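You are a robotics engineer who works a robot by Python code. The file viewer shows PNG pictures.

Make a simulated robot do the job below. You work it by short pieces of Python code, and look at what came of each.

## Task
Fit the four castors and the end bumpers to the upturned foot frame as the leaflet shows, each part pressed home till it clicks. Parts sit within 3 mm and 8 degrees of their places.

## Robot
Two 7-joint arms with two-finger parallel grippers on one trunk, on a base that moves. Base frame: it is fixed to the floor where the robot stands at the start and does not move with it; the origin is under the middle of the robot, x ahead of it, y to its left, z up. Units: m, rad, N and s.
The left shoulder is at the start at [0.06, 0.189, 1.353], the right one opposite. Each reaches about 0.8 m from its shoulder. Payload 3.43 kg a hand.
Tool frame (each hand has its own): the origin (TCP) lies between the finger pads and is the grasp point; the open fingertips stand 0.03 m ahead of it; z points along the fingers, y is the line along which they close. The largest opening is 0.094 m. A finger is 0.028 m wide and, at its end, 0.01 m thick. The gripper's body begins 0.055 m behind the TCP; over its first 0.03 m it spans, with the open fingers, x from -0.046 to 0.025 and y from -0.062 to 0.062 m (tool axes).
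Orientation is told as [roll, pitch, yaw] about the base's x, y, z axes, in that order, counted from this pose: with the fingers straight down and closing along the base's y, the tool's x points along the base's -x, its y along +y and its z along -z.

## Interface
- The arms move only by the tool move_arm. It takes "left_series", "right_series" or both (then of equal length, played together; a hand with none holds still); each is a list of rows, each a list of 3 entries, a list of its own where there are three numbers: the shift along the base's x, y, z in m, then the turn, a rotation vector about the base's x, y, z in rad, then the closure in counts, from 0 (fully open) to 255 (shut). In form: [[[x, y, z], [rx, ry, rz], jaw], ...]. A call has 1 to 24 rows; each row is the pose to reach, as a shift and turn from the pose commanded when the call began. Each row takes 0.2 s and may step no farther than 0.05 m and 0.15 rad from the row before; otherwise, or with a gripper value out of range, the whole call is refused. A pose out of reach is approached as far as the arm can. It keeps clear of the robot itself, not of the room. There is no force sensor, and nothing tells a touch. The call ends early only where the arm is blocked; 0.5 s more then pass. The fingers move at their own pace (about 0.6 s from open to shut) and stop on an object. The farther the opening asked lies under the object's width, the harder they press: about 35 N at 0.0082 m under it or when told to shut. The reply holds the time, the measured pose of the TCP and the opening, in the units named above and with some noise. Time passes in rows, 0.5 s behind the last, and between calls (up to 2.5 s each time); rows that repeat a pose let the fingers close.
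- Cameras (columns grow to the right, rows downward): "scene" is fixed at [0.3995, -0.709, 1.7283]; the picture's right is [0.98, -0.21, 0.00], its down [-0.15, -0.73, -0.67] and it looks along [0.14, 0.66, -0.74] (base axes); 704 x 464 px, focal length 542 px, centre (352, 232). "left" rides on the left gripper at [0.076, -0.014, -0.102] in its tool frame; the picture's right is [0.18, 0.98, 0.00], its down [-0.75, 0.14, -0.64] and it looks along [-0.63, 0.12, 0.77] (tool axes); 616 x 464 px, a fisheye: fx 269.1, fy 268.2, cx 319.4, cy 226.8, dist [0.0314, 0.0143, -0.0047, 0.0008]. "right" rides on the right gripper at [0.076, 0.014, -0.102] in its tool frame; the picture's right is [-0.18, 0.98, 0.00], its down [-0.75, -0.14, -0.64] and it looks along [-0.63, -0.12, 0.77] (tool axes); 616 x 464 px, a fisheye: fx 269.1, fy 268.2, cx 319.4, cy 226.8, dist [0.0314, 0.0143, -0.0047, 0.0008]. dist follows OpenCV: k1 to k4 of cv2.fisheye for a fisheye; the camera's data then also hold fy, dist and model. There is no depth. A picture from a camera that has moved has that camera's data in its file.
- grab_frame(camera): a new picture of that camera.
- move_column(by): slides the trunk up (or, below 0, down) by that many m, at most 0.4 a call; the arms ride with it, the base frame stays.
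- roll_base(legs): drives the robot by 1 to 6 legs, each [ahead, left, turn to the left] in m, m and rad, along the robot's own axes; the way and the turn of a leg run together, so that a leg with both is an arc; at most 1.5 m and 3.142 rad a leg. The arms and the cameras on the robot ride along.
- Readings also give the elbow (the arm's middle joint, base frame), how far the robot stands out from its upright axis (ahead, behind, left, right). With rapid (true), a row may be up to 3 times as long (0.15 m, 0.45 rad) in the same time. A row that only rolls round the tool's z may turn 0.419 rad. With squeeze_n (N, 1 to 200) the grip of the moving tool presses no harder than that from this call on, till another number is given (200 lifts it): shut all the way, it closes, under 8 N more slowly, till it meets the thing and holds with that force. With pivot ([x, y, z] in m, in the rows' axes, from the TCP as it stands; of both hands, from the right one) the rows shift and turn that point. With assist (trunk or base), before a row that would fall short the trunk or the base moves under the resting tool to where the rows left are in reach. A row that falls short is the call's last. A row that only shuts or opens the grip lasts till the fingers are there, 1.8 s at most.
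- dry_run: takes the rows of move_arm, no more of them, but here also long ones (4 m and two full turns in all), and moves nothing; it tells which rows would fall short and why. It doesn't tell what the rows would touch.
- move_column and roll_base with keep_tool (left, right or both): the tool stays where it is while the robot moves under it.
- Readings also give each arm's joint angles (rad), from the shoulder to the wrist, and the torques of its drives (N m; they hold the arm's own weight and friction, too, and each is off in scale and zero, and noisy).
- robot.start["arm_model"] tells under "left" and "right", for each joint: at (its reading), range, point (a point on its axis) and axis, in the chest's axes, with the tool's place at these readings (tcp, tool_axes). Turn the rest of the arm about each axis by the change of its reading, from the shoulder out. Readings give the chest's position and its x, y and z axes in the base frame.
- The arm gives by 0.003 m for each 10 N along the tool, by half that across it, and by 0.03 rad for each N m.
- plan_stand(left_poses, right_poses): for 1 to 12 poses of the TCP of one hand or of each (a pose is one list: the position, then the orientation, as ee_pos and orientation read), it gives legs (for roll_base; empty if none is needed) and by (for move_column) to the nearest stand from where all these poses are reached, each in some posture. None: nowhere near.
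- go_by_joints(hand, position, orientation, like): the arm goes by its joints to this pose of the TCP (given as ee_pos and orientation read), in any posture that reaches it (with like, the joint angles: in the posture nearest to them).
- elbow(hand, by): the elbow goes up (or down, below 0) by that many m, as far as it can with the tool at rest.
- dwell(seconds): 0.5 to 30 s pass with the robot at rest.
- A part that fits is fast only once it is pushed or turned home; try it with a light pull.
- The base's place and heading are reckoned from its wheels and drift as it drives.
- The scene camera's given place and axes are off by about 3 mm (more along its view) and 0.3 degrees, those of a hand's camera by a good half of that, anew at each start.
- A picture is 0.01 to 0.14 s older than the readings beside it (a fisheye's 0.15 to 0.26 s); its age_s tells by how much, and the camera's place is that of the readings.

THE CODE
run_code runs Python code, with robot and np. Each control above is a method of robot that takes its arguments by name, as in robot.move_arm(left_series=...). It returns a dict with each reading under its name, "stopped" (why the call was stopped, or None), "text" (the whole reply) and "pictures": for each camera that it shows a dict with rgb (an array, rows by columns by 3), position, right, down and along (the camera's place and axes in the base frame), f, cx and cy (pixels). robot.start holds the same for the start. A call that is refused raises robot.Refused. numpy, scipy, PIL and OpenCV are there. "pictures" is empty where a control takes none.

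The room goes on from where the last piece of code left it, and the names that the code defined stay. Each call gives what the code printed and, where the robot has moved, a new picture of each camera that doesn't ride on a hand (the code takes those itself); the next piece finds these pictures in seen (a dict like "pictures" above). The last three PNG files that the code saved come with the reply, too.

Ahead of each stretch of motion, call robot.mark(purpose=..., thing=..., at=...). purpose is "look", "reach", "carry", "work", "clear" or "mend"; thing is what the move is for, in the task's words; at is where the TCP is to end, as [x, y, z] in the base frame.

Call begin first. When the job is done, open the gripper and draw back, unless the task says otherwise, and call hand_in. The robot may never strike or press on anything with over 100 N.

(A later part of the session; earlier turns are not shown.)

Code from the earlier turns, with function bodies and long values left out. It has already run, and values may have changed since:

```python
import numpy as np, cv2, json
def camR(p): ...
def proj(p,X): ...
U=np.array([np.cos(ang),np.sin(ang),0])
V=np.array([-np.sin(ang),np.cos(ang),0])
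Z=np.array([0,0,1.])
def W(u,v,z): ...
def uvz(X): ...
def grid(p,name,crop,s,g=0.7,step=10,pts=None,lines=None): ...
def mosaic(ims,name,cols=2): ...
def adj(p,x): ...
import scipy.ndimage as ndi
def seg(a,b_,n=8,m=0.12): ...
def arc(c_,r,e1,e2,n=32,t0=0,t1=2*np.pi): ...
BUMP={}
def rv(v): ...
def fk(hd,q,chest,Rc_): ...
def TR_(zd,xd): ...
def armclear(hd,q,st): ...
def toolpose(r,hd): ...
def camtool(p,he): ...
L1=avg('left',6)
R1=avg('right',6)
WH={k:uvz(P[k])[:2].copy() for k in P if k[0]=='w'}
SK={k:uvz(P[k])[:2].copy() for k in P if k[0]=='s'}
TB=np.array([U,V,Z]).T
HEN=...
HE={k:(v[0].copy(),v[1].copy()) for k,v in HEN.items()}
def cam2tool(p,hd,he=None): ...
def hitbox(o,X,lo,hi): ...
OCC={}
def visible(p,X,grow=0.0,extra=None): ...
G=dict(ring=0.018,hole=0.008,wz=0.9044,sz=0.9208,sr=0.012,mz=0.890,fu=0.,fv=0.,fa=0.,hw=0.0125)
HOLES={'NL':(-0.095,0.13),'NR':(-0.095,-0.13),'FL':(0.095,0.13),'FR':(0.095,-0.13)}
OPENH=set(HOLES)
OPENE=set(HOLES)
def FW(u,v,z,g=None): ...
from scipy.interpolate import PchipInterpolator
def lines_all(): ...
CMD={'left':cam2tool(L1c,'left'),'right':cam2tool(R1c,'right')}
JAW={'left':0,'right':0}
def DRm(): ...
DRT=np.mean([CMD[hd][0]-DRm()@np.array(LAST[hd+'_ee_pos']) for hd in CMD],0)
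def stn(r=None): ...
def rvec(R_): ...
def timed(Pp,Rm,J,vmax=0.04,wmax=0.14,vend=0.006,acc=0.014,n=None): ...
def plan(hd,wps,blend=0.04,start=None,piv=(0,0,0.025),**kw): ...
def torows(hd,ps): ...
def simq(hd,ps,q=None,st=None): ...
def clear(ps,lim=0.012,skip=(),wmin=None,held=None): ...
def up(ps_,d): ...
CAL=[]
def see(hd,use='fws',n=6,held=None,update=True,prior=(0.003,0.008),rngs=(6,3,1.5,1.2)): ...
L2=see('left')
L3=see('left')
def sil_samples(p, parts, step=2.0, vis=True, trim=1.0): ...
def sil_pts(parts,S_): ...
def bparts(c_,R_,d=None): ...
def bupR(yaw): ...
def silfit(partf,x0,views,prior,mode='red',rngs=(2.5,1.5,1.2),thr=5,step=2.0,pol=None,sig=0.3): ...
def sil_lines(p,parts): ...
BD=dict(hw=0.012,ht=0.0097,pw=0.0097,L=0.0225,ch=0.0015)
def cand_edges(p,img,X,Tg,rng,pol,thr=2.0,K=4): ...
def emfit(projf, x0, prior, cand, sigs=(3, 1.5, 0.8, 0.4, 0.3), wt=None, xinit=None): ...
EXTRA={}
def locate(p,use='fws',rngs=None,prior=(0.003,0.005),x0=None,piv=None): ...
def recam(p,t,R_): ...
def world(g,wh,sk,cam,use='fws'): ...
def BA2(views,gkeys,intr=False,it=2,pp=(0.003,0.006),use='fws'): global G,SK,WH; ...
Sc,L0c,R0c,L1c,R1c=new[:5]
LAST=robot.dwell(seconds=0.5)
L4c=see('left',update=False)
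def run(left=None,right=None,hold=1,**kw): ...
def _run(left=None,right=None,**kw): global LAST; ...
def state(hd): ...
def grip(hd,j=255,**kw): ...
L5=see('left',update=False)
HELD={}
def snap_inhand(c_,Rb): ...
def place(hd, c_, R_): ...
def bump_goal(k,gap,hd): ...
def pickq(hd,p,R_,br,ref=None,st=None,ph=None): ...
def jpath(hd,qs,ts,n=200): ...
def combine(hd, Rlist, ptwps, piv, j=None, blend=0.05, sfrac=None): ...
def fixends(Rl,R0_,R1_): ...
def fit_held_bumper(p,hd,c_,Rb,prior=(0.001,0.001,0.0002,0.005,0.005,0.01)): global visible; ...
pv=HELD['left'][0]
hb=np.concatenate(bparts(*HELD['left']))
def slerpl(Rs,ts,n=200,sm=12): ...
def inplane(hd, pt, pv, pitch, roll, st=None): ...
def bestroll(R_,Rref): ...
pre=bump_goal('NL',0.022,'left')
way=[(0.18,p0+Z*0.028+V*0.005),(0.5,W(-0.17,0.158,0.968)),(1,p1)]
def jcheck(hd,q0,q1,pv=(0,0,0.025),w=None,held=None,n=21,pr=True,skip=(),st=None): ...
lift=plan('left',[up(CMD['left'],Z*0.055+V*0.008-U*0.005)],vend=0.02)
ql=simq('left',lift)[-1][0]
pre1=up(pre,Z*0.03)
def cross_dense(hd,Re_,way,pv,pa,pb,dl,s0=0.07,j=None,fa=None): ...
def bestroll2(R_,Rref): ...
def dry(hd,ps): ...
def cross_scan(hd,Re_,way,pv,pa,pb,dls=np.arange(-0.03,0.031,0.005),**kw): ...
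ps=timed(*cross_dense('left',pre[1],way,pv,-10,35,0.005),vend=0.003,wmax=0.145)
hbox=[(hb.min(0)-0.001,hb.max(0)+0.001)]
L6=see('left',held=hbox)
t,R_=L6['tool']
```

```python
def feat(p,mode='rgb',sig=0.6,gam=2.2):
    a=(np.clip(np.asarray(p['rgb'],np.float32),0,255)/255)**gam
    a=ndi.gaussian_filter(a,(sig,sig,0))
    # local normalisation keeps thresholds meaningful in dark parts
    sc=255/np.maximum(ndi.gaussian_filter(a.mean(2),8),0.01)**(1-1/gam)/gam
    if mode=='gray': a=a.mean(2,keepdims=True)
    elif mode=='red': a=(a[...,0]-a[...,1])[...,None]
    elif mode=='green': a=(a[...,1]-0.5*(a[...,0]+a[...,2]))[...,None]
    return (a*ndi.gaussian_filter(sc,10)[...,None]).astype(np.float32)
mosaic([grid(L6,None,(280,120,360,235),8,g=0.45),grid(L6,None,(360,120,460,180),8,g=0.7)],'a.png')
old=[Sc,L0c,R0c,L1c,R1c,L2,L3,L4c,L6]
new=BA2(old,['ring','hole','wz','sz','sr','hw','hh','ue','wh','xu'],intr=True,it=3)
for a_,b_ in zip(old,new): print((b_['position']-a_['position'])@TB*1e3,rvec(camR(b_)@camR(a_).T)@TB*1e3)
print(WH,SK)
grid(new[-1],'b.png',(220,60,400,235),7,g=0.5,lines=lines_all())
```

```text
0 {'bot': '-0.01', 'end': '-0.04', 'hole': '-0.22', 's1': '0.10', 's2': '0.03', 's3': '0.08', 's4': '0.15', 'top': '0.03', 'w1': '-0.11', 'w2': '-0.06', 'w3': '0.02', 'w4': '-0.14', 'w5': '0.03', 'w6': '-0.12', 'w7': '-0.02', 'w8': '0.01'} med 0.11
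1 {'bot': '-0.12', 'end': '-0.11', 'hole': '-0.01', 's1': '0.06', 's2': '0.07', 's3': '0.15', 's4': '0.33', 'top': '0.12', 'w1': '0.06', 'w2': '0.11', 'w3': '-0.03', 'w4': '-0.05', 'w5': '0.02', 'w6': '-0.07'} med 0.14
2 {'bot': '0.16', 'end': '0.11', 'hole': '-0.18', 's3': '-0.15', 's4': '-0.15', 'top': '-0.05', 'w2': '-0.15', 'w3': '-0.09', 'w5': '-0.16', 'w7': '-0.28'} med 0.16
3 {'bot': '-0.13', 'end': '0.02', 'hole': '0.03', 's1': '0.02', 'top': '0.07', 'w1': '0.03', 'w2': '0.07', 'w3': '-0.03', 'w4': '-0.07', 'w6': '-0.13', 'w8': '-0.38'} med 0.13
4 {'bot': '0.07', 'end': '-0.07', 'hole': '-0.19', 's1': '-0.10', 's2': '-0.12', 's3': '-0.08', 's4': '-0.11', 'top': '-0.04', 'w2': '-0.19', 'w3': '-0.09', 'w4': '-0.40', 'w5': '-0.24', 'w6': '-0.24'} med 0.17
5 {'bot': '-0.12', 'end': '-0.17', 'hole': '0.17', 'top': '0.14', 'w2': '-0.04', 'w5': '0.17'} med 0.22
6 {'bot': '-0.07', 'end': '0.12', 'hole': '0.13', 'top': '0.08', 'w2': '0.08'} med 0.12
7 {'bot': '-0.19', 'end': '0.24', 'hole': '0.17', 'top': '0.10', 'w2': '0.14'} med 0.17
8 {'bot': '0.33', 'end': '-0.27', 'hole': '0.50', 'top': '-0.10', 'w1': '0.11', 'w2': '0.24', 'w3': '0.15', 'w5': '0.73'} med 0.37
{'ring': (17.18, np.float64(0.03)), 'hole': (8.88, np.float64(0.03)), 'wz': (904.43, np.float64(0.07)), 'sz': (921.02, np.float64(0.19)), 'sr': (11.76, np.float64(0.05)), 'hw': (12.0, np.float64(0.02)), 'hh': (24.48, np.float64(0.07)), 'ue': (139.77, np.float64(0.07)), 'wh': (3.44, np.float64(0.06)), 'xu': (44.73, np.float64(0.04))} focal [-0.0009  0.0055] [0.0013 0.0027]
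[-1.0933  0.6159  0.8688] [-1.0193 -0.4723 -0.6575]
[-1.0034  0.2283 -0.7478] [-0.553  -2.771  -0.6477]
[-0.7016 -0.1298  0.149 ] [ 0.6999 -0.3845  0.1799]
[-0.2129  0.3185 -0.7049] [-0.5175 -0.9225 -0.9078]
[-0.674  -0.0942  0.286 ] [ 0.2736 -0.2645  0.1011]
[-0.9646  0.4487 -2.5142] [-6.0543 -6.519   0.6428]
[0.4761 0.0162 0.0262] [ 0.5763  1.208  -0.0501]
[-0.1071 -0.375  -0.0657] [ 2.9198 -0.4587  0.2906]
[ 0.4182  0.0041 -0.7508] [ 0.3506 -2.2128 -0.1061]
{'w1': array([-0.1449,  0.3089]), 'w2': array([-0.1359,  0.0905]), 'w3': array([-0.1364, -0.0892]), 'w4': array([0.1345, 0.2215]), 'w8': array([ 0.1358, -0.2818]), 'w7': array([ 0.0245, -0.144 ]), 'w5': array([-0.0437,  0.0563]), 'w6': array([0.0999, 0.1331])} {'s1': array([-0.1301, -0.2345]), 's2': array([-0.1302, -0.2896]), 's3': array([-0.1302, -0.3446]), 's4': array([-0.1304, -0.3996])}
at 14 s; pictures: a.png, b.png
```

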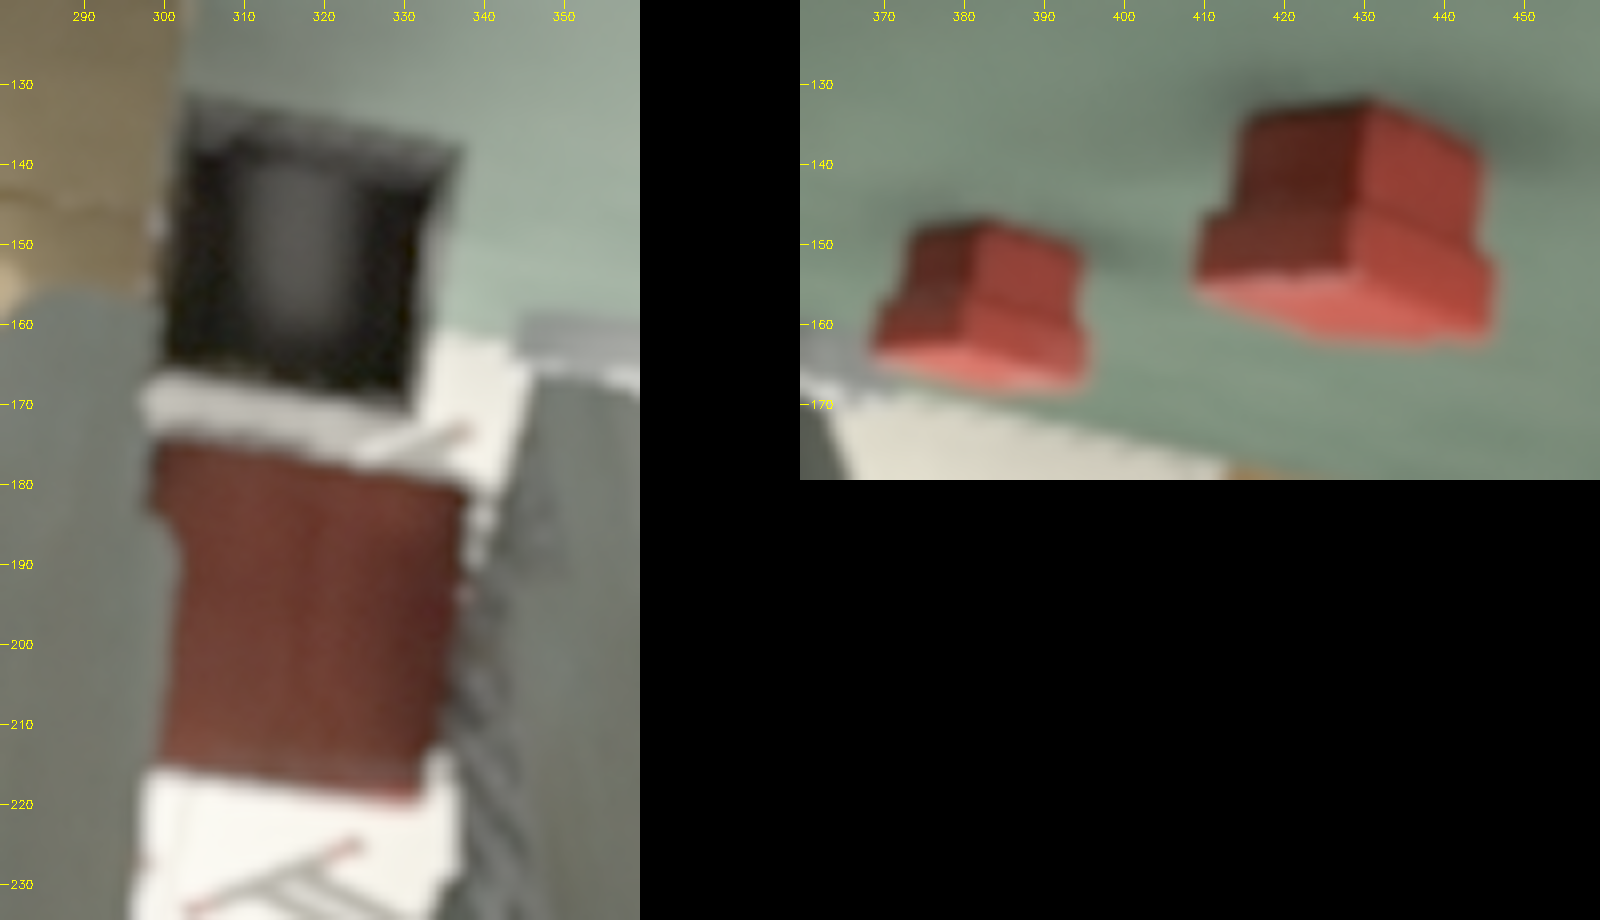

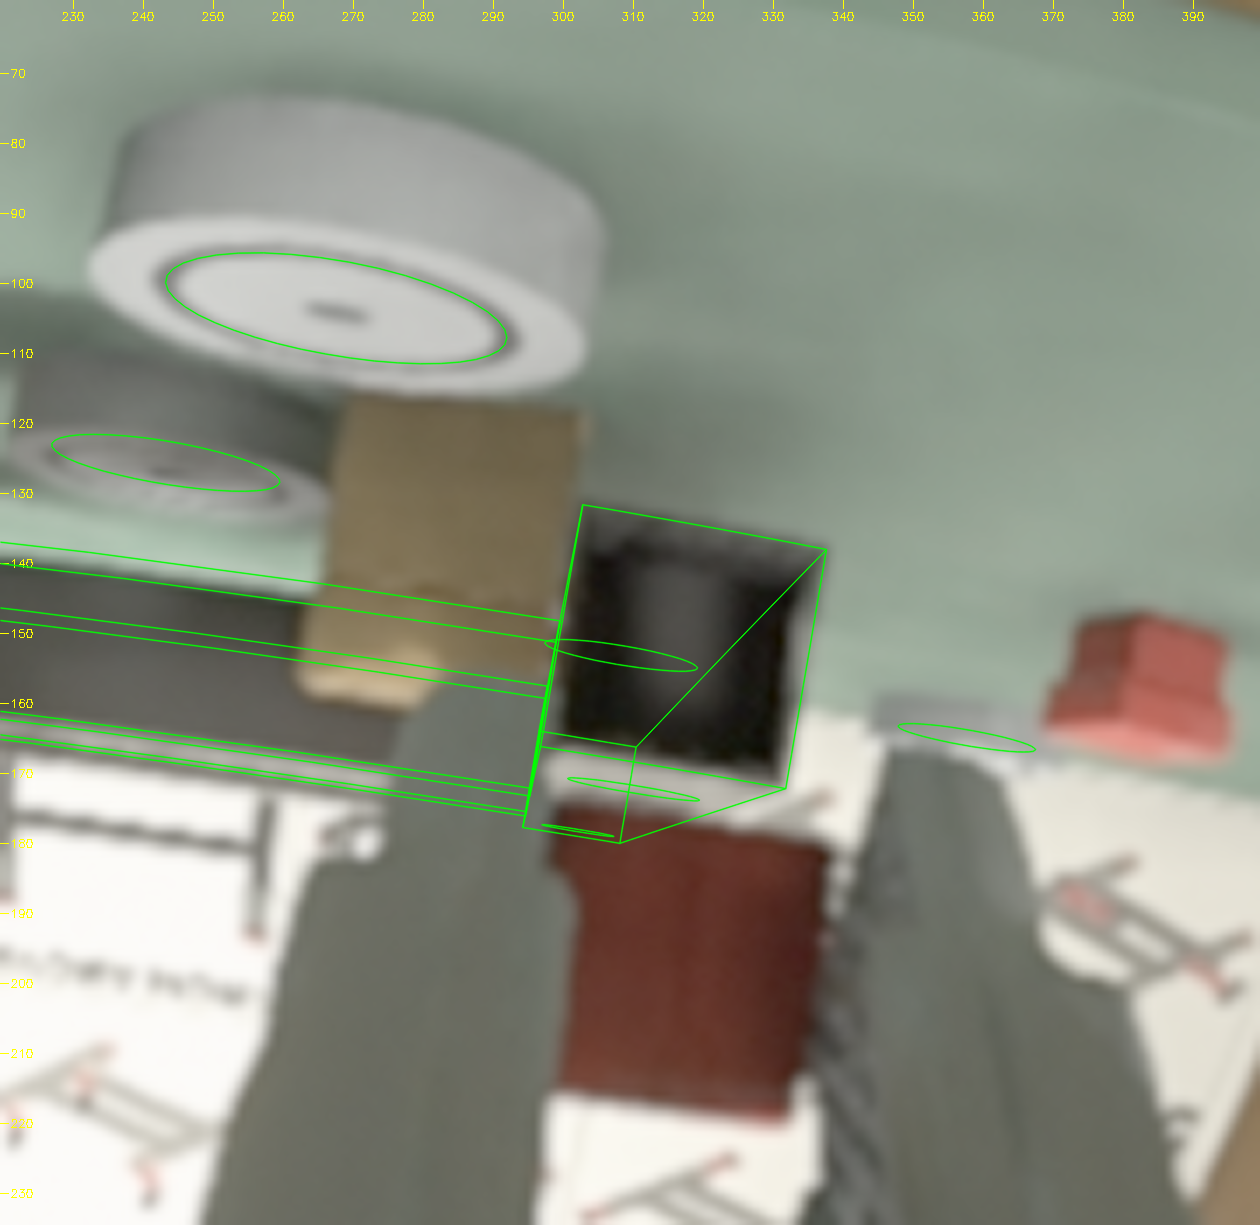

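```python
G.update(xh=0.021,xw=0.012,xz=0.945,wr=0.025,wb=0.8905,hh=0.0245)
def world(g,wh,sk,cam,use='fws'):
    Ls=[];oy=uvz(cam['position'])
    def add(xt,pol,tag): Ls.append((xt[0],xt[1],np.full(len(xt[0]),pol),[tag]*len(xt[0])))
    hw=g['hw'];zb=0.945-g['hh'];ue=g['ue']
    if 'f' in use:
        for k in sorted(cam.get('openh',OPENH)):
            c0=W(*HOLES[k],0.945);d=cam['position']-c0
            if d[2]/np.linalg.norm(d)>0.3: add(arc(FW(np.sign(HOLES[k][0])*g['hu'],np.sign(HOLES[k][1])*g['hv'],0.945,g),g['hole'],U,V,28),1,'hole')
        for sv in(1,-1):
            for s in(1,-1):
                v=sv*g['hv']+s*hw;add(seg(FW(-ue,v,0.945,g),FW(ue,v,0.945,g),70,0.012),0,'top')
                if (oy[1]-(sv*0.13+s*0.012))*s>0.01: add(seg(FW(-ue,v,zb,g),FW(ue,v,zb,g),70,0.012),0,'bot')
                u=sv*g['xu']+s*g['xw'];add(seg(FW(u,-0.1175,g['xz'],g),FW(u,0.1175,g['xz'],g),40,0.03),0,'xtop')
                if (oy[0]-(sv*0.045+s*0.012))*s>0.01: add(seg(FW(u,-0.08,0.945-g['xh'],g),FW(u,0.08,0.945-g['xh'],g),26,0.02),0,'xbot')
        for k in sorted(cam.get('opene',OPENE)):
            su=np.sign(HOLES[k][0]);u=su*ue;v=np.sign(HOLES[k][1])*g['hv'];add(seg(FW(u,v-hw,0.945,g),FW(u,v+hw,0.945,g),10),0,'end')
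            if (oy[0]-su*0.14)*su>0.03:
                for a_,b_ in(((-1,0),(-1,1)),((1,0),(1,1)),((-1,1),(1,1))): add(seg(FW(u,v+a_[0]*hw,0.945-g['hh']*a_[1],g),FW(u,v+b_[0]*hw,0.945-g['hh']*b_[1],g),10),0,'end')
    if 'w' in use:
        for k in wh:
            d=cam['position']-W(*WH[k],0.9);el=d[2]/np.linalg.norm(d)
            if el>0.25: add(arc(W(*wh[k],g['wz']),g['ring'],U,V,40),2,k)
            if np.linalg.norm(d)<0.3 and el>0.6: add(arc(W(*wh[k],g['wz']),g['wh'],U,V,12),1,k)
            if np.linalg.norm(d)<0.35:
                a0=np.arctan2(d@V,d@U);add(arc(W(*wh[k],g['wz']),g['wr'],U,V,20,a0+np.pi/2,a0+1.5*np.pi),0,k+'o')
                if el<0.8: add(arc(W(*wh[k],g['wb']),g['wr'],U,V,16,a0-1.2,a0+1.2),0,k+'b');add(arc(W(*wh[k],g['wz']),g['wr'],U,V,16,a0-1.2,a0+1.2),0,k+'o')
    if 's' in use:
        for k in sk: add(arc(W(*sk[k],g['sz']),g['sr'],U,V,24),-1,k)
    if 'm' in use: add(seg(W(g['mu'],-0.44,0.89),W(g['mu'],0.44,0.89),60,0.0),0,'mat')
    for k,f in EXTRA.items():
        for xt,pol in f(cam): add(xt,pol,k)
    return np.concatenate([l[0] for l in Ls]),np.concatenate([l[1] for l in Ls]),np.concatenate([l[2] for l in Ls]),np.array(sum([l[3] for l in Ls],[]),dtype=object)
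def edgeok(p,X,T_,tag):
    ok=visible(p,X);isf=np.isin(tag,['top','bot','xtop','xbot'])
    nf=~(isf|np.isin(tag,['hole','end']));ok[nf]&=visible(p,X[nf],0.002)
    q1=proj(p,X);tt=proj(p,X+T_*1e-4)-q1;tt/=np.linalg.norm(tt,axis=1,keepdims=True)
    for dv in (-Z[None]*0.024,np.cross(T_,Z)*0.024):
        d=proj(p,X+dv)-q1;sep=np.abs(d[:,0]*tt[:,1]-d[:,1]*tt[:,0]);ok&=~((isf if dv.shape[0]==1 else np.isin(tag,['top','xtop']))&(sep<3.0))
    return ok
for sv in(1,-1): OCC['x%d'%sv]=([sv*0.045-0.012,-0.118,0.9245],[sv*0.045+0.012,0.118,0.945])
old=new
new=BA2(old,['ring','hole','wz','sz','sr','hw','hh','ue','wh','xu','xh','xw','xz','wr','wb'],intr=True,it=3)
for a_,b_ in zip(old,new): print((b_['position']-a_['position'])@TB*1e3,rvec(camR(b_)@camR(a_).T)@TB*1e3)
print(WH,SK)
def showfit(p,name,crop,s,g=0.5,lines=[]):
    X,T_,pol,tag=world(G,WH,SK,p);v=edgeok(p,X,T_,tag);d=np.linalg.norm(X-p['position'],axis=1)[:,None]*0.002
    return grid(p,name,crop,s,g=g,lines=[np.array([a_-b_,a_+b_]) for a_,b_ in zip(X[v],(T_*d)[v])]+lines)
showfit(new[-1],'b.png',(130,60,400,235),5.5.__ceil__())
```

```text
0 {'bot': '-0.06', 'end': '-0.03', 'hole': '-0.24', 's1': '0.08', 's2': '0.03', 's3': '0.10', 's4': '0.15', 'top': '0.04', 'w1': '-0.11', 'w2': '-0.07', 'w3': '0.02', 'w4': '-0.14', 'w5': '0.04', 'w6': '-0.07', 'w7': '-0.02', 'w8': '0.01', 'xbot': '-0.03', 'xtop': '0.06'} med 0.11
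1 {'bot': '0.00', 'end': '-0.07', 'hole': '-0.05', 's1': '0.07', 's2': '0.07', 's3': '0.14', 's4': '0.34', 'top': '0.04', 'w1': '0.06', 'w2': '0.11', 'w3': '-0.01', 'w4': '-0.05', 'w5': '0.13', 'w6': '-0.06', 'xbot': '-0.44', 'xtop': '0.16'} med 0.14
2 {'bot': '0.09', 'end': '0.08', 'hole': '-0.22', 's3': '-0.16', 's4': '-0.16', 'top': '-0.00', 'w2': '-0.20', 'w3': '-0.13', 'w5': '-0.18', 'w7': '-0.35', 'xbot': '0.07', 'xtop': '-0.02'} med 0.14
3 {'bot': '-0.00', 'end': '0.12', 'hole': '0.01', 's1': '0.03', 'top': '0.02', 'w1': '0.03', 'w2': '0.04', 'w3': '-0.04', 'w4': '-0.11', 'w6': '-0.15', 'w8': '-0.39', 'xbot': '-0.31', 'xtop': '0.03'} med 0.13
4 {'bot': '-0.00', 'end': '-0.07', 'hole': '-0.16', 's1': '-0.12', 's2': '-0.11', 's3': '-0.08', 's4': '-0.09', 'top': '0.00', 'w2': '-0.23', 'w3': '-0.10', 'w4': '-0.34', 'w5': '-0.28', 'w6': '-0.21', 'xbot': '0.02', 'xtop': '-0.02'} med 0.16
5 {'bot': '0.10', 'end': '-0.47', 'hole': '0.21', 'top': '0.10', 'w2': '0.07', 'w2o': '-0.11', 'w5': '0.17', 'w5b': '-0.15', 'w5o': '-0.07', 'xbot': '-0.25', 'xtop': '0.40'} med 0.18
6 {'bot': '-0.02', 'end': '-0.07', 'hole': '0.11', 'top': '0.12', 'w2': '0.15', 'w2o': '-0.06', 'w4b': '0.12', 'w5b': '-0.05', 'w5o': '0.05', 'w6b': '-0.04', 'w6o': '0.14', 'xtop': '0.33'} med 0.15
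7 {'bot': '-0.14', 'end': '0.02', 'hole': '0.20', 'top': '0.15', 'w2': '0.19', 'w2o': '-0.04', 'w3b': '0.26', 'w5b': '0.02', 'w5o': '0.14', 'w6b': '0.11', 'xtop': '0.40'} med 0.19
8 {'bot': '0.05', 'end': '-0.09', 'w1b': '-0.02', 'w1o': '0.24', 'w2': '-0.06', 'w2b': '-0.04', 'w2o': '0.09', 'w3b': '0.09', 'w3o': '0.28', 'w5o': '0.25', 'xbot': '0.02'} med 0.14
{'ring': (17.2, np.float64(0.03)), 'hole': (8.91, np.float64(0.03)), 'wz': (904.4, np.float64(0.08)), 'sz': (920.97, np.float64(0.19)), 'sr': (11.77, np.float64(0.05)), 'hw': (12.14, np.float64(0.02)), 'hh': (24.52, np.float64(0.09)), 'ue': (139.88, np.float64(0.06)), 'wh': (3.42, np.float64(0.06)), 'xu': (44.84, np.float64(0.04)), 'xh': (24.52, np.float64(0.1)), 'xw': (11.6, np.float64(0.04)), 'xz': (945.12, np.float64(0.09)), 'wr': (24.87, np.float64(0.05)), 'wb': (892.41, np.float64(0.11))} focal [-0.0017  0.0077] [0.0012 0.0027]
[-0.3626 -0.0741  0.9332] [-0.5605 -0.1237 -0.0315]
[ 0.1037 -0.1465 -0.1931] [ 0.2111 -0.2102  0.5661]
[-1.2811 -0.3446  0.8878] [ 0.7117 -1.0592  0.7705]
[-0.2276 -0.32   -0.2352] [ 0.6798 -0.8773  0.8318]
[-1.0124 -0.5061  1.0163] [ 0.4511 -0.7782  0.6579]
[-0.0501  0.0824  0.6459] [0.8891 1.7831 2.2079]
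[-0.9024  0.2598  0.6784] [ 0.5788 -4.1116  1.4483]
[-0.6975  0.2481  0.5528] [ 0.1764 -3.9682  1.3884]
[0.9658 0.2135 4.2988] [-1.3974 22.7631 -0.4857]
{'w1': array([-0.145 ,  0.3089]), 'w2': array([-0.1359,  0.0904]), 'w3': array([-0.1364, -0.0893]), 'w4': array([0.1346, 0.2217]), 'w8': array([ 0.1361, -0.282 ]), 'w7': array([ 0.0246, -0.1441]), 'w5': array([-0.0435,  0.0565]), 'w6': array([0.0999, 0.1332])} {'s1': array([-0.13  , -0.2347]), 's2': array([-0.1301, -0.2898]), 's3': array([-0.1301, -0.3449]), 's4': array([-0.1303, -0.4   ])}
at 14 s; pictures: b.png
```

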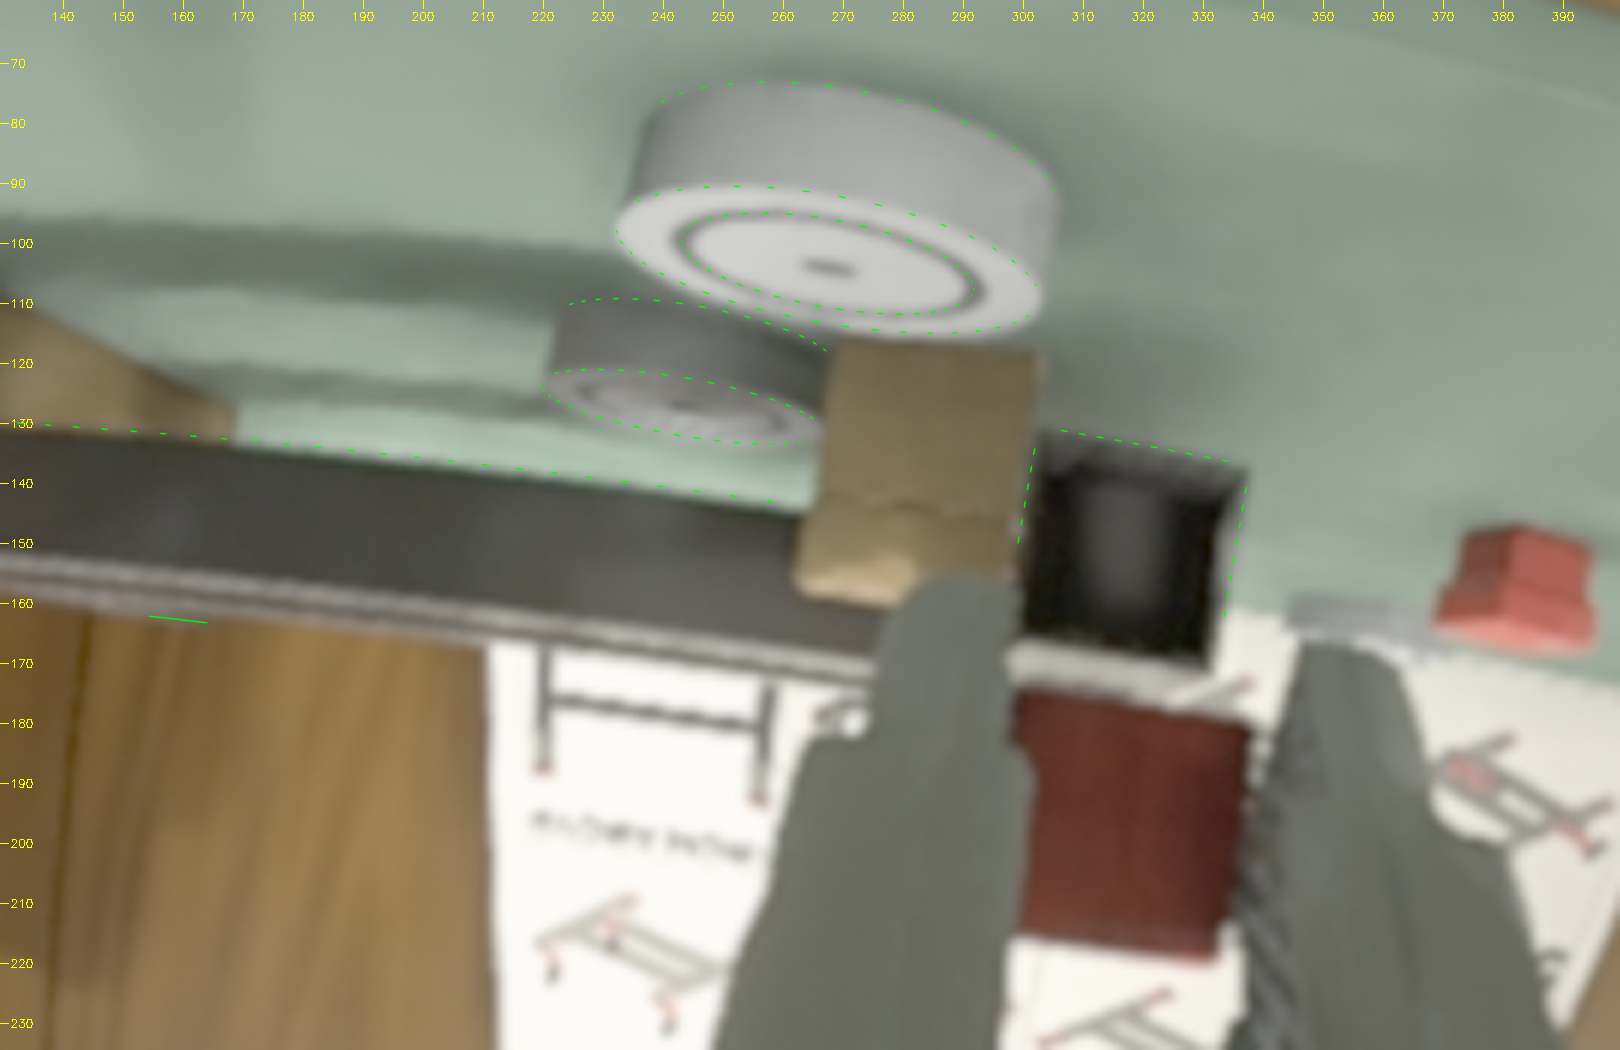

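```python
Sc,L0c,R0c,L1c,R1c,L2,L3,L4c,L6=new
G.update(xh=0.0245,xz=0.945,mz=0.8922)
for sv in(1,-1): OCC['x%d'%sv]=([sv*0.045-0.012,-0.118,0.9205],[sv*0.045+0.012,0.118,0.945])
for nm,p,rr_ in(('L0',L0c,toolpose(robot.start,'left')),('L1',L1c,cam2tool(L1,'left',HEN)),('L4c',L4c,CAL[-3]['read']),('L6',L6,CAL[-1]['read']),('R0',R0c,toolpose(robot.start,'right')),('R1',R1c,cam2tool(R1,'right',HEN))):
    t,R_=cam2tool(p,p['hd']);tr,Rr=rr_
    if nm[1]!='0': tr,Rr=DRm()@tr+DRT,DRm()@Rr
    e=rvec(R_@Rr.T);print(nm,'dpos',np.round((t-tr)@TB*1e3,1),'drot table',np.round(e@TB*1e3,1),'tool',np.round(e@R_*1e3,1),'dpos tool',np.round((t-tr)@R_*1e3,1))
def pf(x,i): 
    d=dict(hw=x[7],ht=x[8],pw=x[9],L=x[10],ch=0.0003);return sum([bparts(W(x[3*k],x[3*k+1],x[6]),bupR(x[3*k+2]),d) for k in range(2)],[])
x0=np.r_[BUMP['b2'][[0,1,3]],BUMP['b3'][[0,1,3]],0.914,0.012,0.0095,0.0097,0.022]
xs=silfit(pf,x0,[L6,L3,L1c,L0c,L4c],[0.002,0.002,0.1]*2+[0.001,0.001,0.003,0.002,0.003],step=1.5);print(xs[:6],xs[6:]*1e3)
c2,R2,q=fit_held_bumper(L6,'left',*HELD['left']);print(c2,HELD['left'][0])
c3,R3,q3=fit_held_bumper(L5,'left',*HELD['left']);print(c3)
mosaic([grid(L6,None,(360,120,460,180),8,g=0.7,lines=sil_lines(L6,pf(xs,0))),grid(q,None,(280,160,360,235),8,g=0.45,lines=sil_lines(q,bparts(c2,R2)))],'a.png')
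```

```text
L0 dpos [-1.7 -1.3 -0.3] drot table [ 1.3 -7.   1.2] tool [-4.1 -5.9 -1.2] dpos tool [ 1.  -1.9  0.3]
L1 dpos [ 1.5 -0.7  1. ] drot table [ 5.7 -4.1 -1.3] tool [-5.7 -4.1  1.3] dpos tool [-1.5 -0.7 -1. ]
L4c dpos [-0.3  2.9 -1. ] drot table [-4.   1.9 -0.8] tool [-3.4  2.6 -1.2] dpos tool [-2.8 -1.1 -0.6]
L6 dpos [1.9 4.9 1.8] drot table [-15.5  11.   14.7] tool [ -4.1  10.9 -21.1] dpos tool [-2.6  4.8  0.6]
R0 dpos [-3.1 -0.2  2.9] drot table [ 4.9 -5.9  2.5] tool [-6.9 -3.3 -2.5] dpos tool [ 2.7 -1.5 -2.9]
R1 dpos [-2.8 -2.   0.7] drot table [11.  -2.9  2.5] tool [-11.   -3.   -2.5] dpos tool [ 2.8 -2.  -0.7]
  sil n 313 / 362 med 0.17 sd [0.08 0.07 7.98 0.06 0.04 3.85 0.07 0.04 0.2  0.04 0.11]
[-0.1092  0.2257 -0.3583 -0.0111  0.2171 -0.3131] [914.2134  11.8223   9.3218  10.1215  19.401 ]
  sil n 16 / 57 med 0.14 sd [0.1  1.   0.2  5.   5.   6.77 0.09]
  inhand d [ 1.41 -0.01 -0.    0.04  0.07 -3.59  0.07]
[-0.0056 -0.0008  0.0256] [-0.0068 -0.0008  0.0248]
  sil n 43 / 57 med 0.18 sd [0.04 0.11 0.2  4.99 5.   4.58 0.04]
  inhand d [ 0.16 -0.23  0.   -0.26 -0.36 -5.3   0.  ]
[-0.0066 -0.001   0.0249]
at 14 s; pictures: a.png
```

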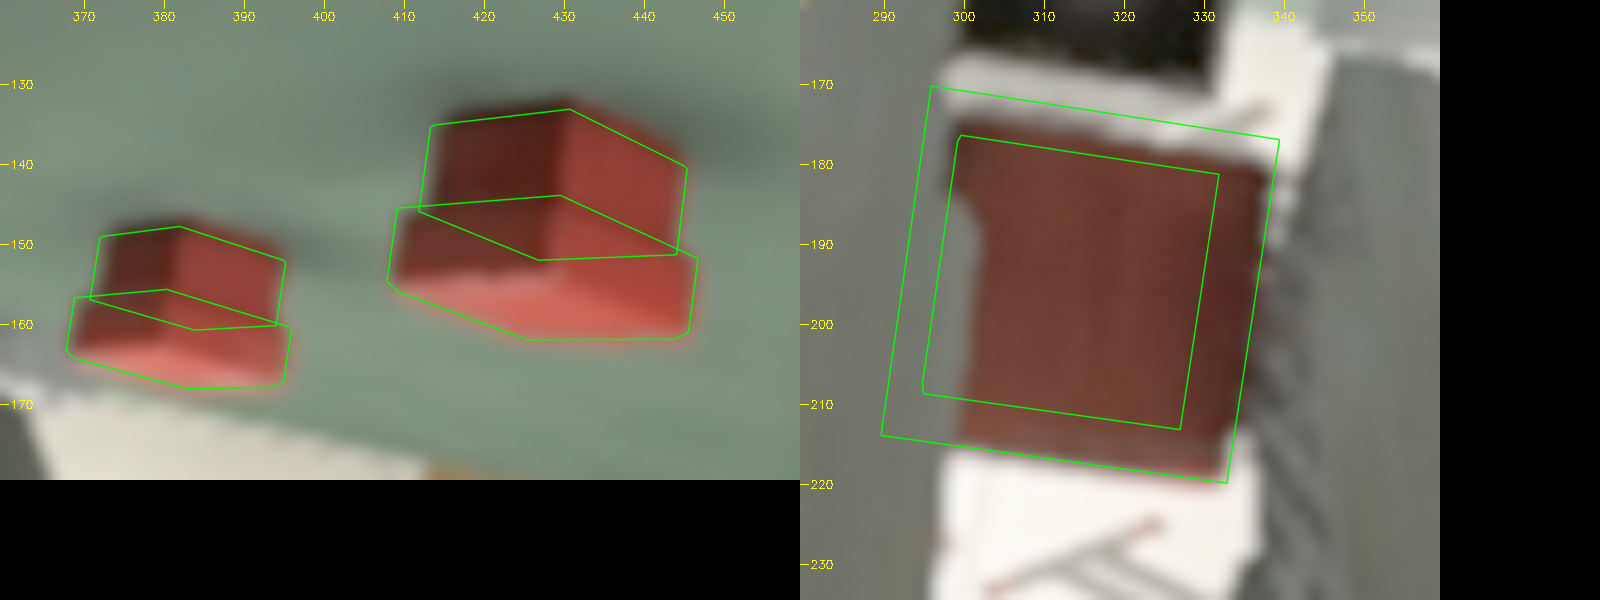

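```python
def run(left=None,right=None,hold=0,**kw):
    left=left and list(left)+[left[-1]]*hold;right=right and list(right)+[right[-1]]*hold
    return _run(left,right,**kw)
def settle(s=0.5):
    global LAST
    LAST=robot.dwell(seconds=s)
def locate(p,use='fws',rngs=None,prior=(0.003,0.008),x0=None,starts=7,quiet=False):
    img=feat(p,'rgb');X,T_,pol,tag=world(G,WH,SK,p,use);pr=np.array([prior[0]]*3+[prior[1]]*3)
    pv=np.array(p['position']) if 'hd' not in p else cam2tool(p,p['hd'])[0]
    def ad(x): return adj(p,np.r_[x[:3]+(rv(x[3:])-np.eye(3))@(p['position']-pv),x[3:]])
    v=edgeok(p,X,T_,tag);Xs=X[v];cand=cand_edges(p,img,Xs,T_[v],10,pol[v],K=5);best=None;rs=np.random.RandomState(0)
    for k in range(starts):
        xi=np.zeros(6) if k==0 else rs.randn(6)*pr*0.8
        o=emfit(lambda y:proj(ad(y),Xs),np.zeros(6),pr,cand,(4,2.5,1.5,0.8,0.5) if k%2==0 else (2,1.2,0.8,0.5),xinit=xi);sc=o[4]-0.5*((o[0]/pr)**2).sum()
        if best is None or sc>best[0]: best=(sc,o[0])
    x=best[1];q=ad(x);v=edgeok(q,X,T_,tag);Xs=X[v];cand=cand_edges(q,img,Xs,T_[v],3,pol[v])
    x,w,r_,sd,sc=emfit(lambda y:proj(ad(y),Xs),np.zeros(6),pr,cand,(0.8,0.5,0.35),xinit=x)
    q=ad(x);tg=tag[v];has=cand[3].max(1)>0
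    if not quiet: print('  locate',' '.join('%s %d/%d'%(k,(w[tg==k]>0.5).sum(),(has&(tg==k)).sum()) for k in sorted(set(tg)) if (has&(tg==k)).sum()>3),'| med %.2f'%np.median(np.abs(r_[w>0.5])),'sd',np.round(sd*1e3,2))
    q['E']=(Xs,w,r_,tg);return q
CMD['left']=cam2tool(L6,'left')
settle();state('left')
L7=see('left',held=hbox,prior=(0.003,0.012))
showfit(L7,'a.png',(130,60,400,235),6)
```

```text
left t=15.0 uvz [-0.197   0.126   0.9703] read-cmd mm [-1.6 -5.3 -1.5] mrad [ 14.  -9. -16.] w 0.0235 q [-0.7   1.46  0.3   2.08  0.57 -1.58  0.42] chest z 1.3552
  locate bot 18/18 end 39/43 w1b 14/15 w1o 35/36 w2 40/40 w2b 15/15 w2o 36/36 w3b 10/10 w3o 25/26 w5b 2/7 w5o 22/29 xbot 26/26 | med 0.15 sd [0.13 0.12 0.07 0.43 0.59 0.82]
  seen-cmd mm [-0.27 -0.81 -0.41] mrad [ 16. -12. -14.] | seen-read [1.4 4.  0.9] [ 2. -3.  2.]
at 15 s; pictures: scene, a.png
```

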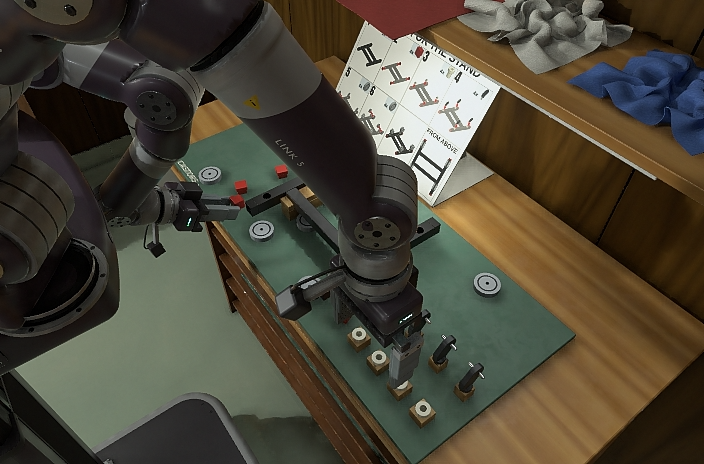

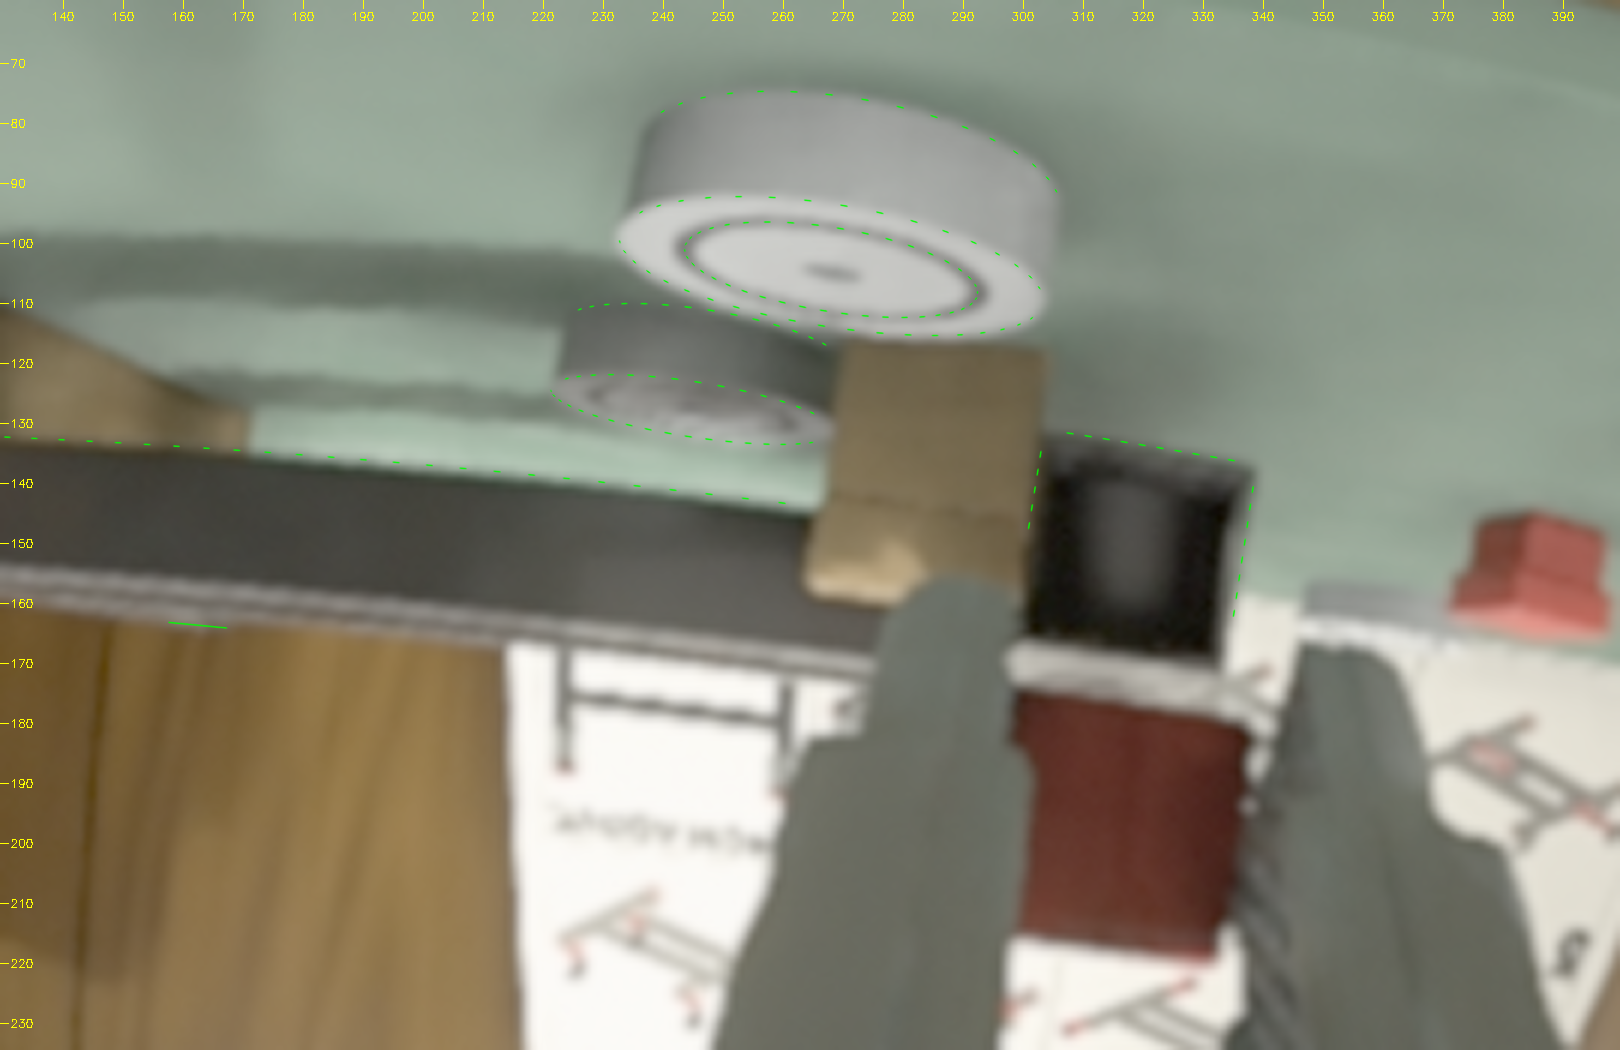

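```python
def silfit(partf,x0,views,prior,mode='rgb',rng=3,step=1.5,sigs=(1.2,0.8,0.5,0.4),visf=None,it=2,quiet=False):
    x=np.array(x0,float);imgs=[feat(p,mode) for p in views]
    for k in range(it):
        SS=[]
        for i,p in enumerate(views):
            S_=sil_samples(p,partf(x,i),step,vis=visf is None)
            if visf is not None: ok=visf(p,sil_pts(partf(x,i),S_)[0]);S_=[s for s,o in zip(S_,ok) if o]
            SS.append(S_)
        cs=[cand_edges(p,imgs[i],*sil_pts(partf(x,i),SS[i]),rng if k==0 else 2,0) for i,p in enumerate(views) if SS[i]]
        cand=[np.concatenate([c_[j] for c_ in cs]) for j in range(4)]
        pj=lambda y:np.concatenate([proj(p,sil_pts(partf(y,i),SS[i])[0]) for i,p in enumerate(views) if SS[i]])
        x,w,r_,sd,sc=emfit(pj,x0,prior,cand,((rng/2,) if k==0 and rng>3 else ())+tuple(sigs),xinit=x)
    if not quiet: print('  sil %d/%d'%((w>0.5).sum(),len(w)),'med %.2f'%np.median(np.abs(r_[w>0.5])),'sd',np.round(sd*1e3,2))
    return x
def fingvis(w):
    w=w/2
    def vis(pp,X):
        ok=np.ones(len(X),bool);o=pp['position']
        for s in(1,-1):
            ys=sorted([s*(w+0.0018),s*(w+0.012)]);ok&=~hitbox(o,X,[-0.015,ys[0],0.0],[0.015,ys[1],0.031])
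            ys=sorted([s*(w-0.0015),s*(w+0.02)]);ok&=~hitbox(o,X,[-0.015,ys[0],-0.06],[0.015,ys[1],0.009])
        return ok&~hitbox(o,X,[-0.046,-0.062,-0.1],[0.028,0.062,-0.052])
    return vis
def intool(p):
    q=camtool(p,HE[p['hd']]);q.pop('hd');return q
def fit_held_bumper(ps_,c_,Rb,prior=(0.001,0.001,0.0002,0.005,0.005,0.005),dw=0.0003):
    qs=[intool(p) for p in ps_]
    y=silfit(lambda y,i:bparts(c_+Rb@y[:3],Rb@rv(y[3:6]),dict(BD,hw=BD['hw']+y[6],pw=BD['pw']+y[6])),np.zeros(7),qs,list(prior)+[dw],visf=fingvis(ps_[0]['w']))
    print('  inhand d',np.round(y*1e3,2));return c_+Rb@y[:3],Rb@rv(y[3:6]),qs
def pf(x,i): 
    d=dict(hw=x[7],ht=x[8],pw=x[9],L=x[10],ch=0.0003);return sum([bparts(W(x[3*k],x[3*k+1],x[6]),bupR(x[3*k+2]),d) for k in range(2)],[])
xs=silfit(pf,x0,[L7,L3,L1c,L0c,L4c],[0.002,0.002,0.1]*2+[0.001,0.001,0.003,0.002,0.003]);print(xs[:6],xs[6:]*1e3)
BD=dict(hw=0.0121,ht=0.0095,pw=0.01,L=0.0215,ch=0.0003)
ims=[grid(L7,None,(360,120,460,180),8,g=0.7,lines=sil_lines(L7,pf(xs,0)))]
for p in(L5,L7):
    c2,R2,qs=fit_held_bumper([p],*HELD['left']);print(c2);ims.append(grid(qs[0],None,(280,160,360,235),8,g=0.45,lines=sil_lines(qs[0],bparts(c2,R2))))
mosaic(ims,'a.png',2)
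```

```text
sil 330/376 med 0.23 sd [ 0.1   0.09 10.23  0.08  0.05  5.48  0.08  0.05  0.28  0.06  0.12]
[-0.1092  0.2258 -0.3548 -0.0107  0.2172 -0.3079] [913.9087  11.6036  10.0665   9.7522  21.0708]
  sil 67/78 med 0.19 sd [0.04 0.08 0.2  4.99 4.98 3.61 0.04]
  inhand d [ 0.16  0.34 -0.01  0.18  0.97  6.23  0.29]
[-0.0066 -0.0004  0.0249]
  sil 65/77 med 0.20 sd [0.04 0.08 0.2  4.99 4.98 3.54 0.04]
  inhand d [ 0.4   0.15 -0.    0.45 -0.22  0.85  0.1 ]
[-0.0064 -0.0006  0.0251]
at 15 s; pictures: a.png
```

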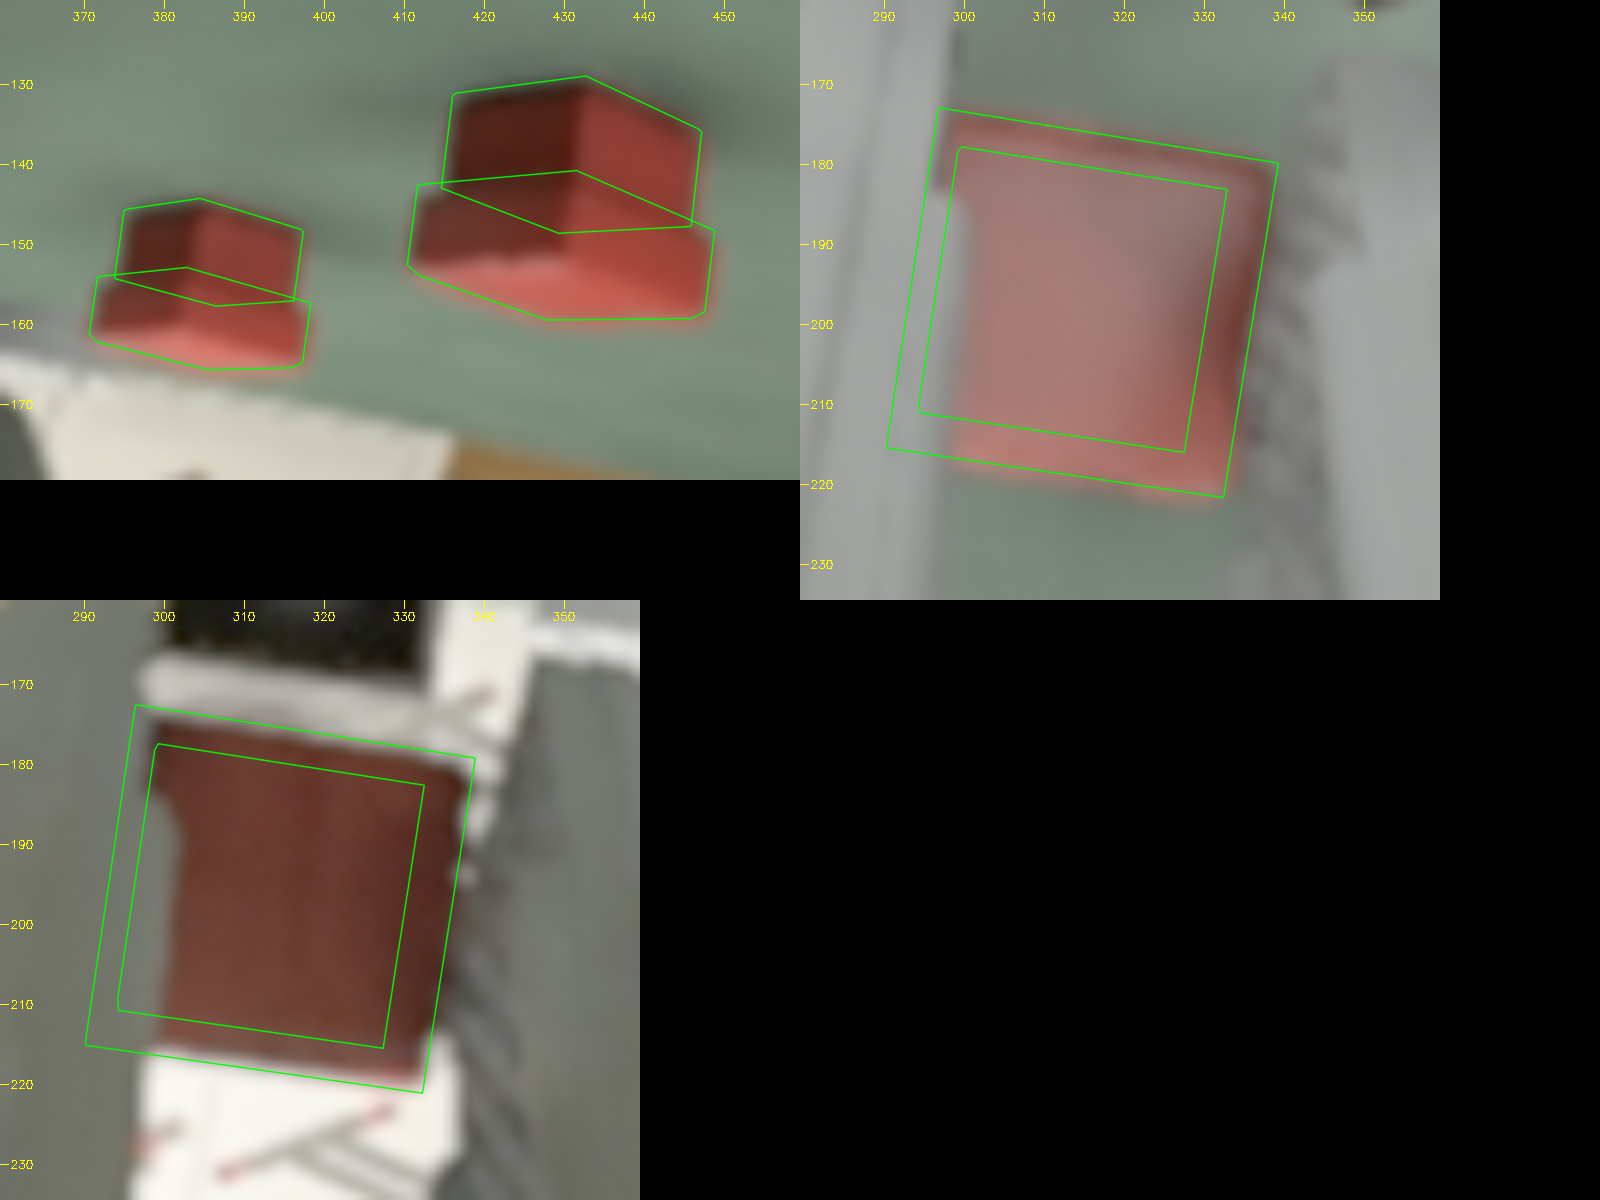

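```python
BD=dict(hw=0.0121,ht=0.010,pw=0.0099,L=0.022,ch=0.0003)
c2,R2,qs=fit_held_bumper([L5,L7],*HELD['left']);HELD['left']=(c2,R2);print(c2)
BUMP['b2']=np.array([xs[0],xs[1],0.914,xs[2],0.012]);BUMP['b3']=np.array([xs[3],xs[4],0.914,xs[5],0.012])
def bump_goal(k,gap,hd,dv=0,dz=0):
    su=np.sign(HOLES[k][0]);ax=-su*rv(Z*G['fa'])@U;c_=FW(su*(0.14+BD['ht']+gap),HOLES[k][1]+dv,0.9329+dz)
    best=max([TR_(ax,rv(ax*a_)@Z) for a_ in np.arange(4)*np.pi/2],key=lambda R_:-(R_@HELD[hd][1].T)[2,2])
    return place(hd,c_,best)
def heldpose(hd,tool=None):
    t,R_=tool or CMD[hd];return t+R_@HELD[hd][0],R_@HELD[hd][1]
g1=bump_goal('NL',0.0145,'left')
ps=plan('left',[up(g1,-U*0.005+Z*0.002),g1],blend=0.02,vmax=0.012,vend=0.001,acc=0.004);print(len(ps),clear(ps,wmin=0.0235,held=hb))
run(left=ps);settle();state('left')
L8=see('left',held=hbox,update=False,prior=(0.0015,0.004))
c_,R_=heldpose('left',L8['tool']);print('head',uvz(c_),'axis',R_[:,2]@TB)
showfit(L8,'a.png',(130,60,400,255),6,lines=sil_lines(L8,bparts(c_,R_)))
```

```text
sil 128/154 med 0.28 sd [0.03 0.06 0.2  4.98 4.97 2.97 0.03]
  inhand d [ 0.28  0.17 -0.01  0.57 -0.13  2.8   0.2 ]
[-0.0065 -0.0006  0.025 ]
5 {'held-t1': (2.0, 4)}
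left t=16.4 uvz [-0.1908  0.1272  0.9399] read-cmd mm [-1.7 -3.3 -0.9] mrad [ 4. -0. -2.] w 0.0235 q [-0.68  1.54  0.29  1.96  0.56 -1.55  0.39] chest z 1.3552
left t=16.9 uvz [-0.191   0.1268  0.9397] read-cmd mm [-1.9 -3.8 -1.1] mrad [ 4. -0. -2.] w 0.0235 q [-0.68  1.55  0.29  1.96  0.56 -1.55  0.39] chest z 1.3552
  locate bot 12/13 w1b 13/15 w1o 30/36 w2b 15/15 w2o 29/29 w3b 11/11 w3o 25/26 w5b 9/12 w5o 20/31 xbot 24/24 | med 0.20 sd [0.26 0.24 0.07 0.47 0.69 1.68]
  seen-cmd mm [-0.59  0.4  -0.24] mrad [ 5. -3.  1.] | seen-read [1.1 4.3 0.6] [ 2. -3.  3.]
head [-0.1651  0.1304  0.9327] axis [1.     0.0006 0.0031]
at 17 s; pictures: scene, a.png
```

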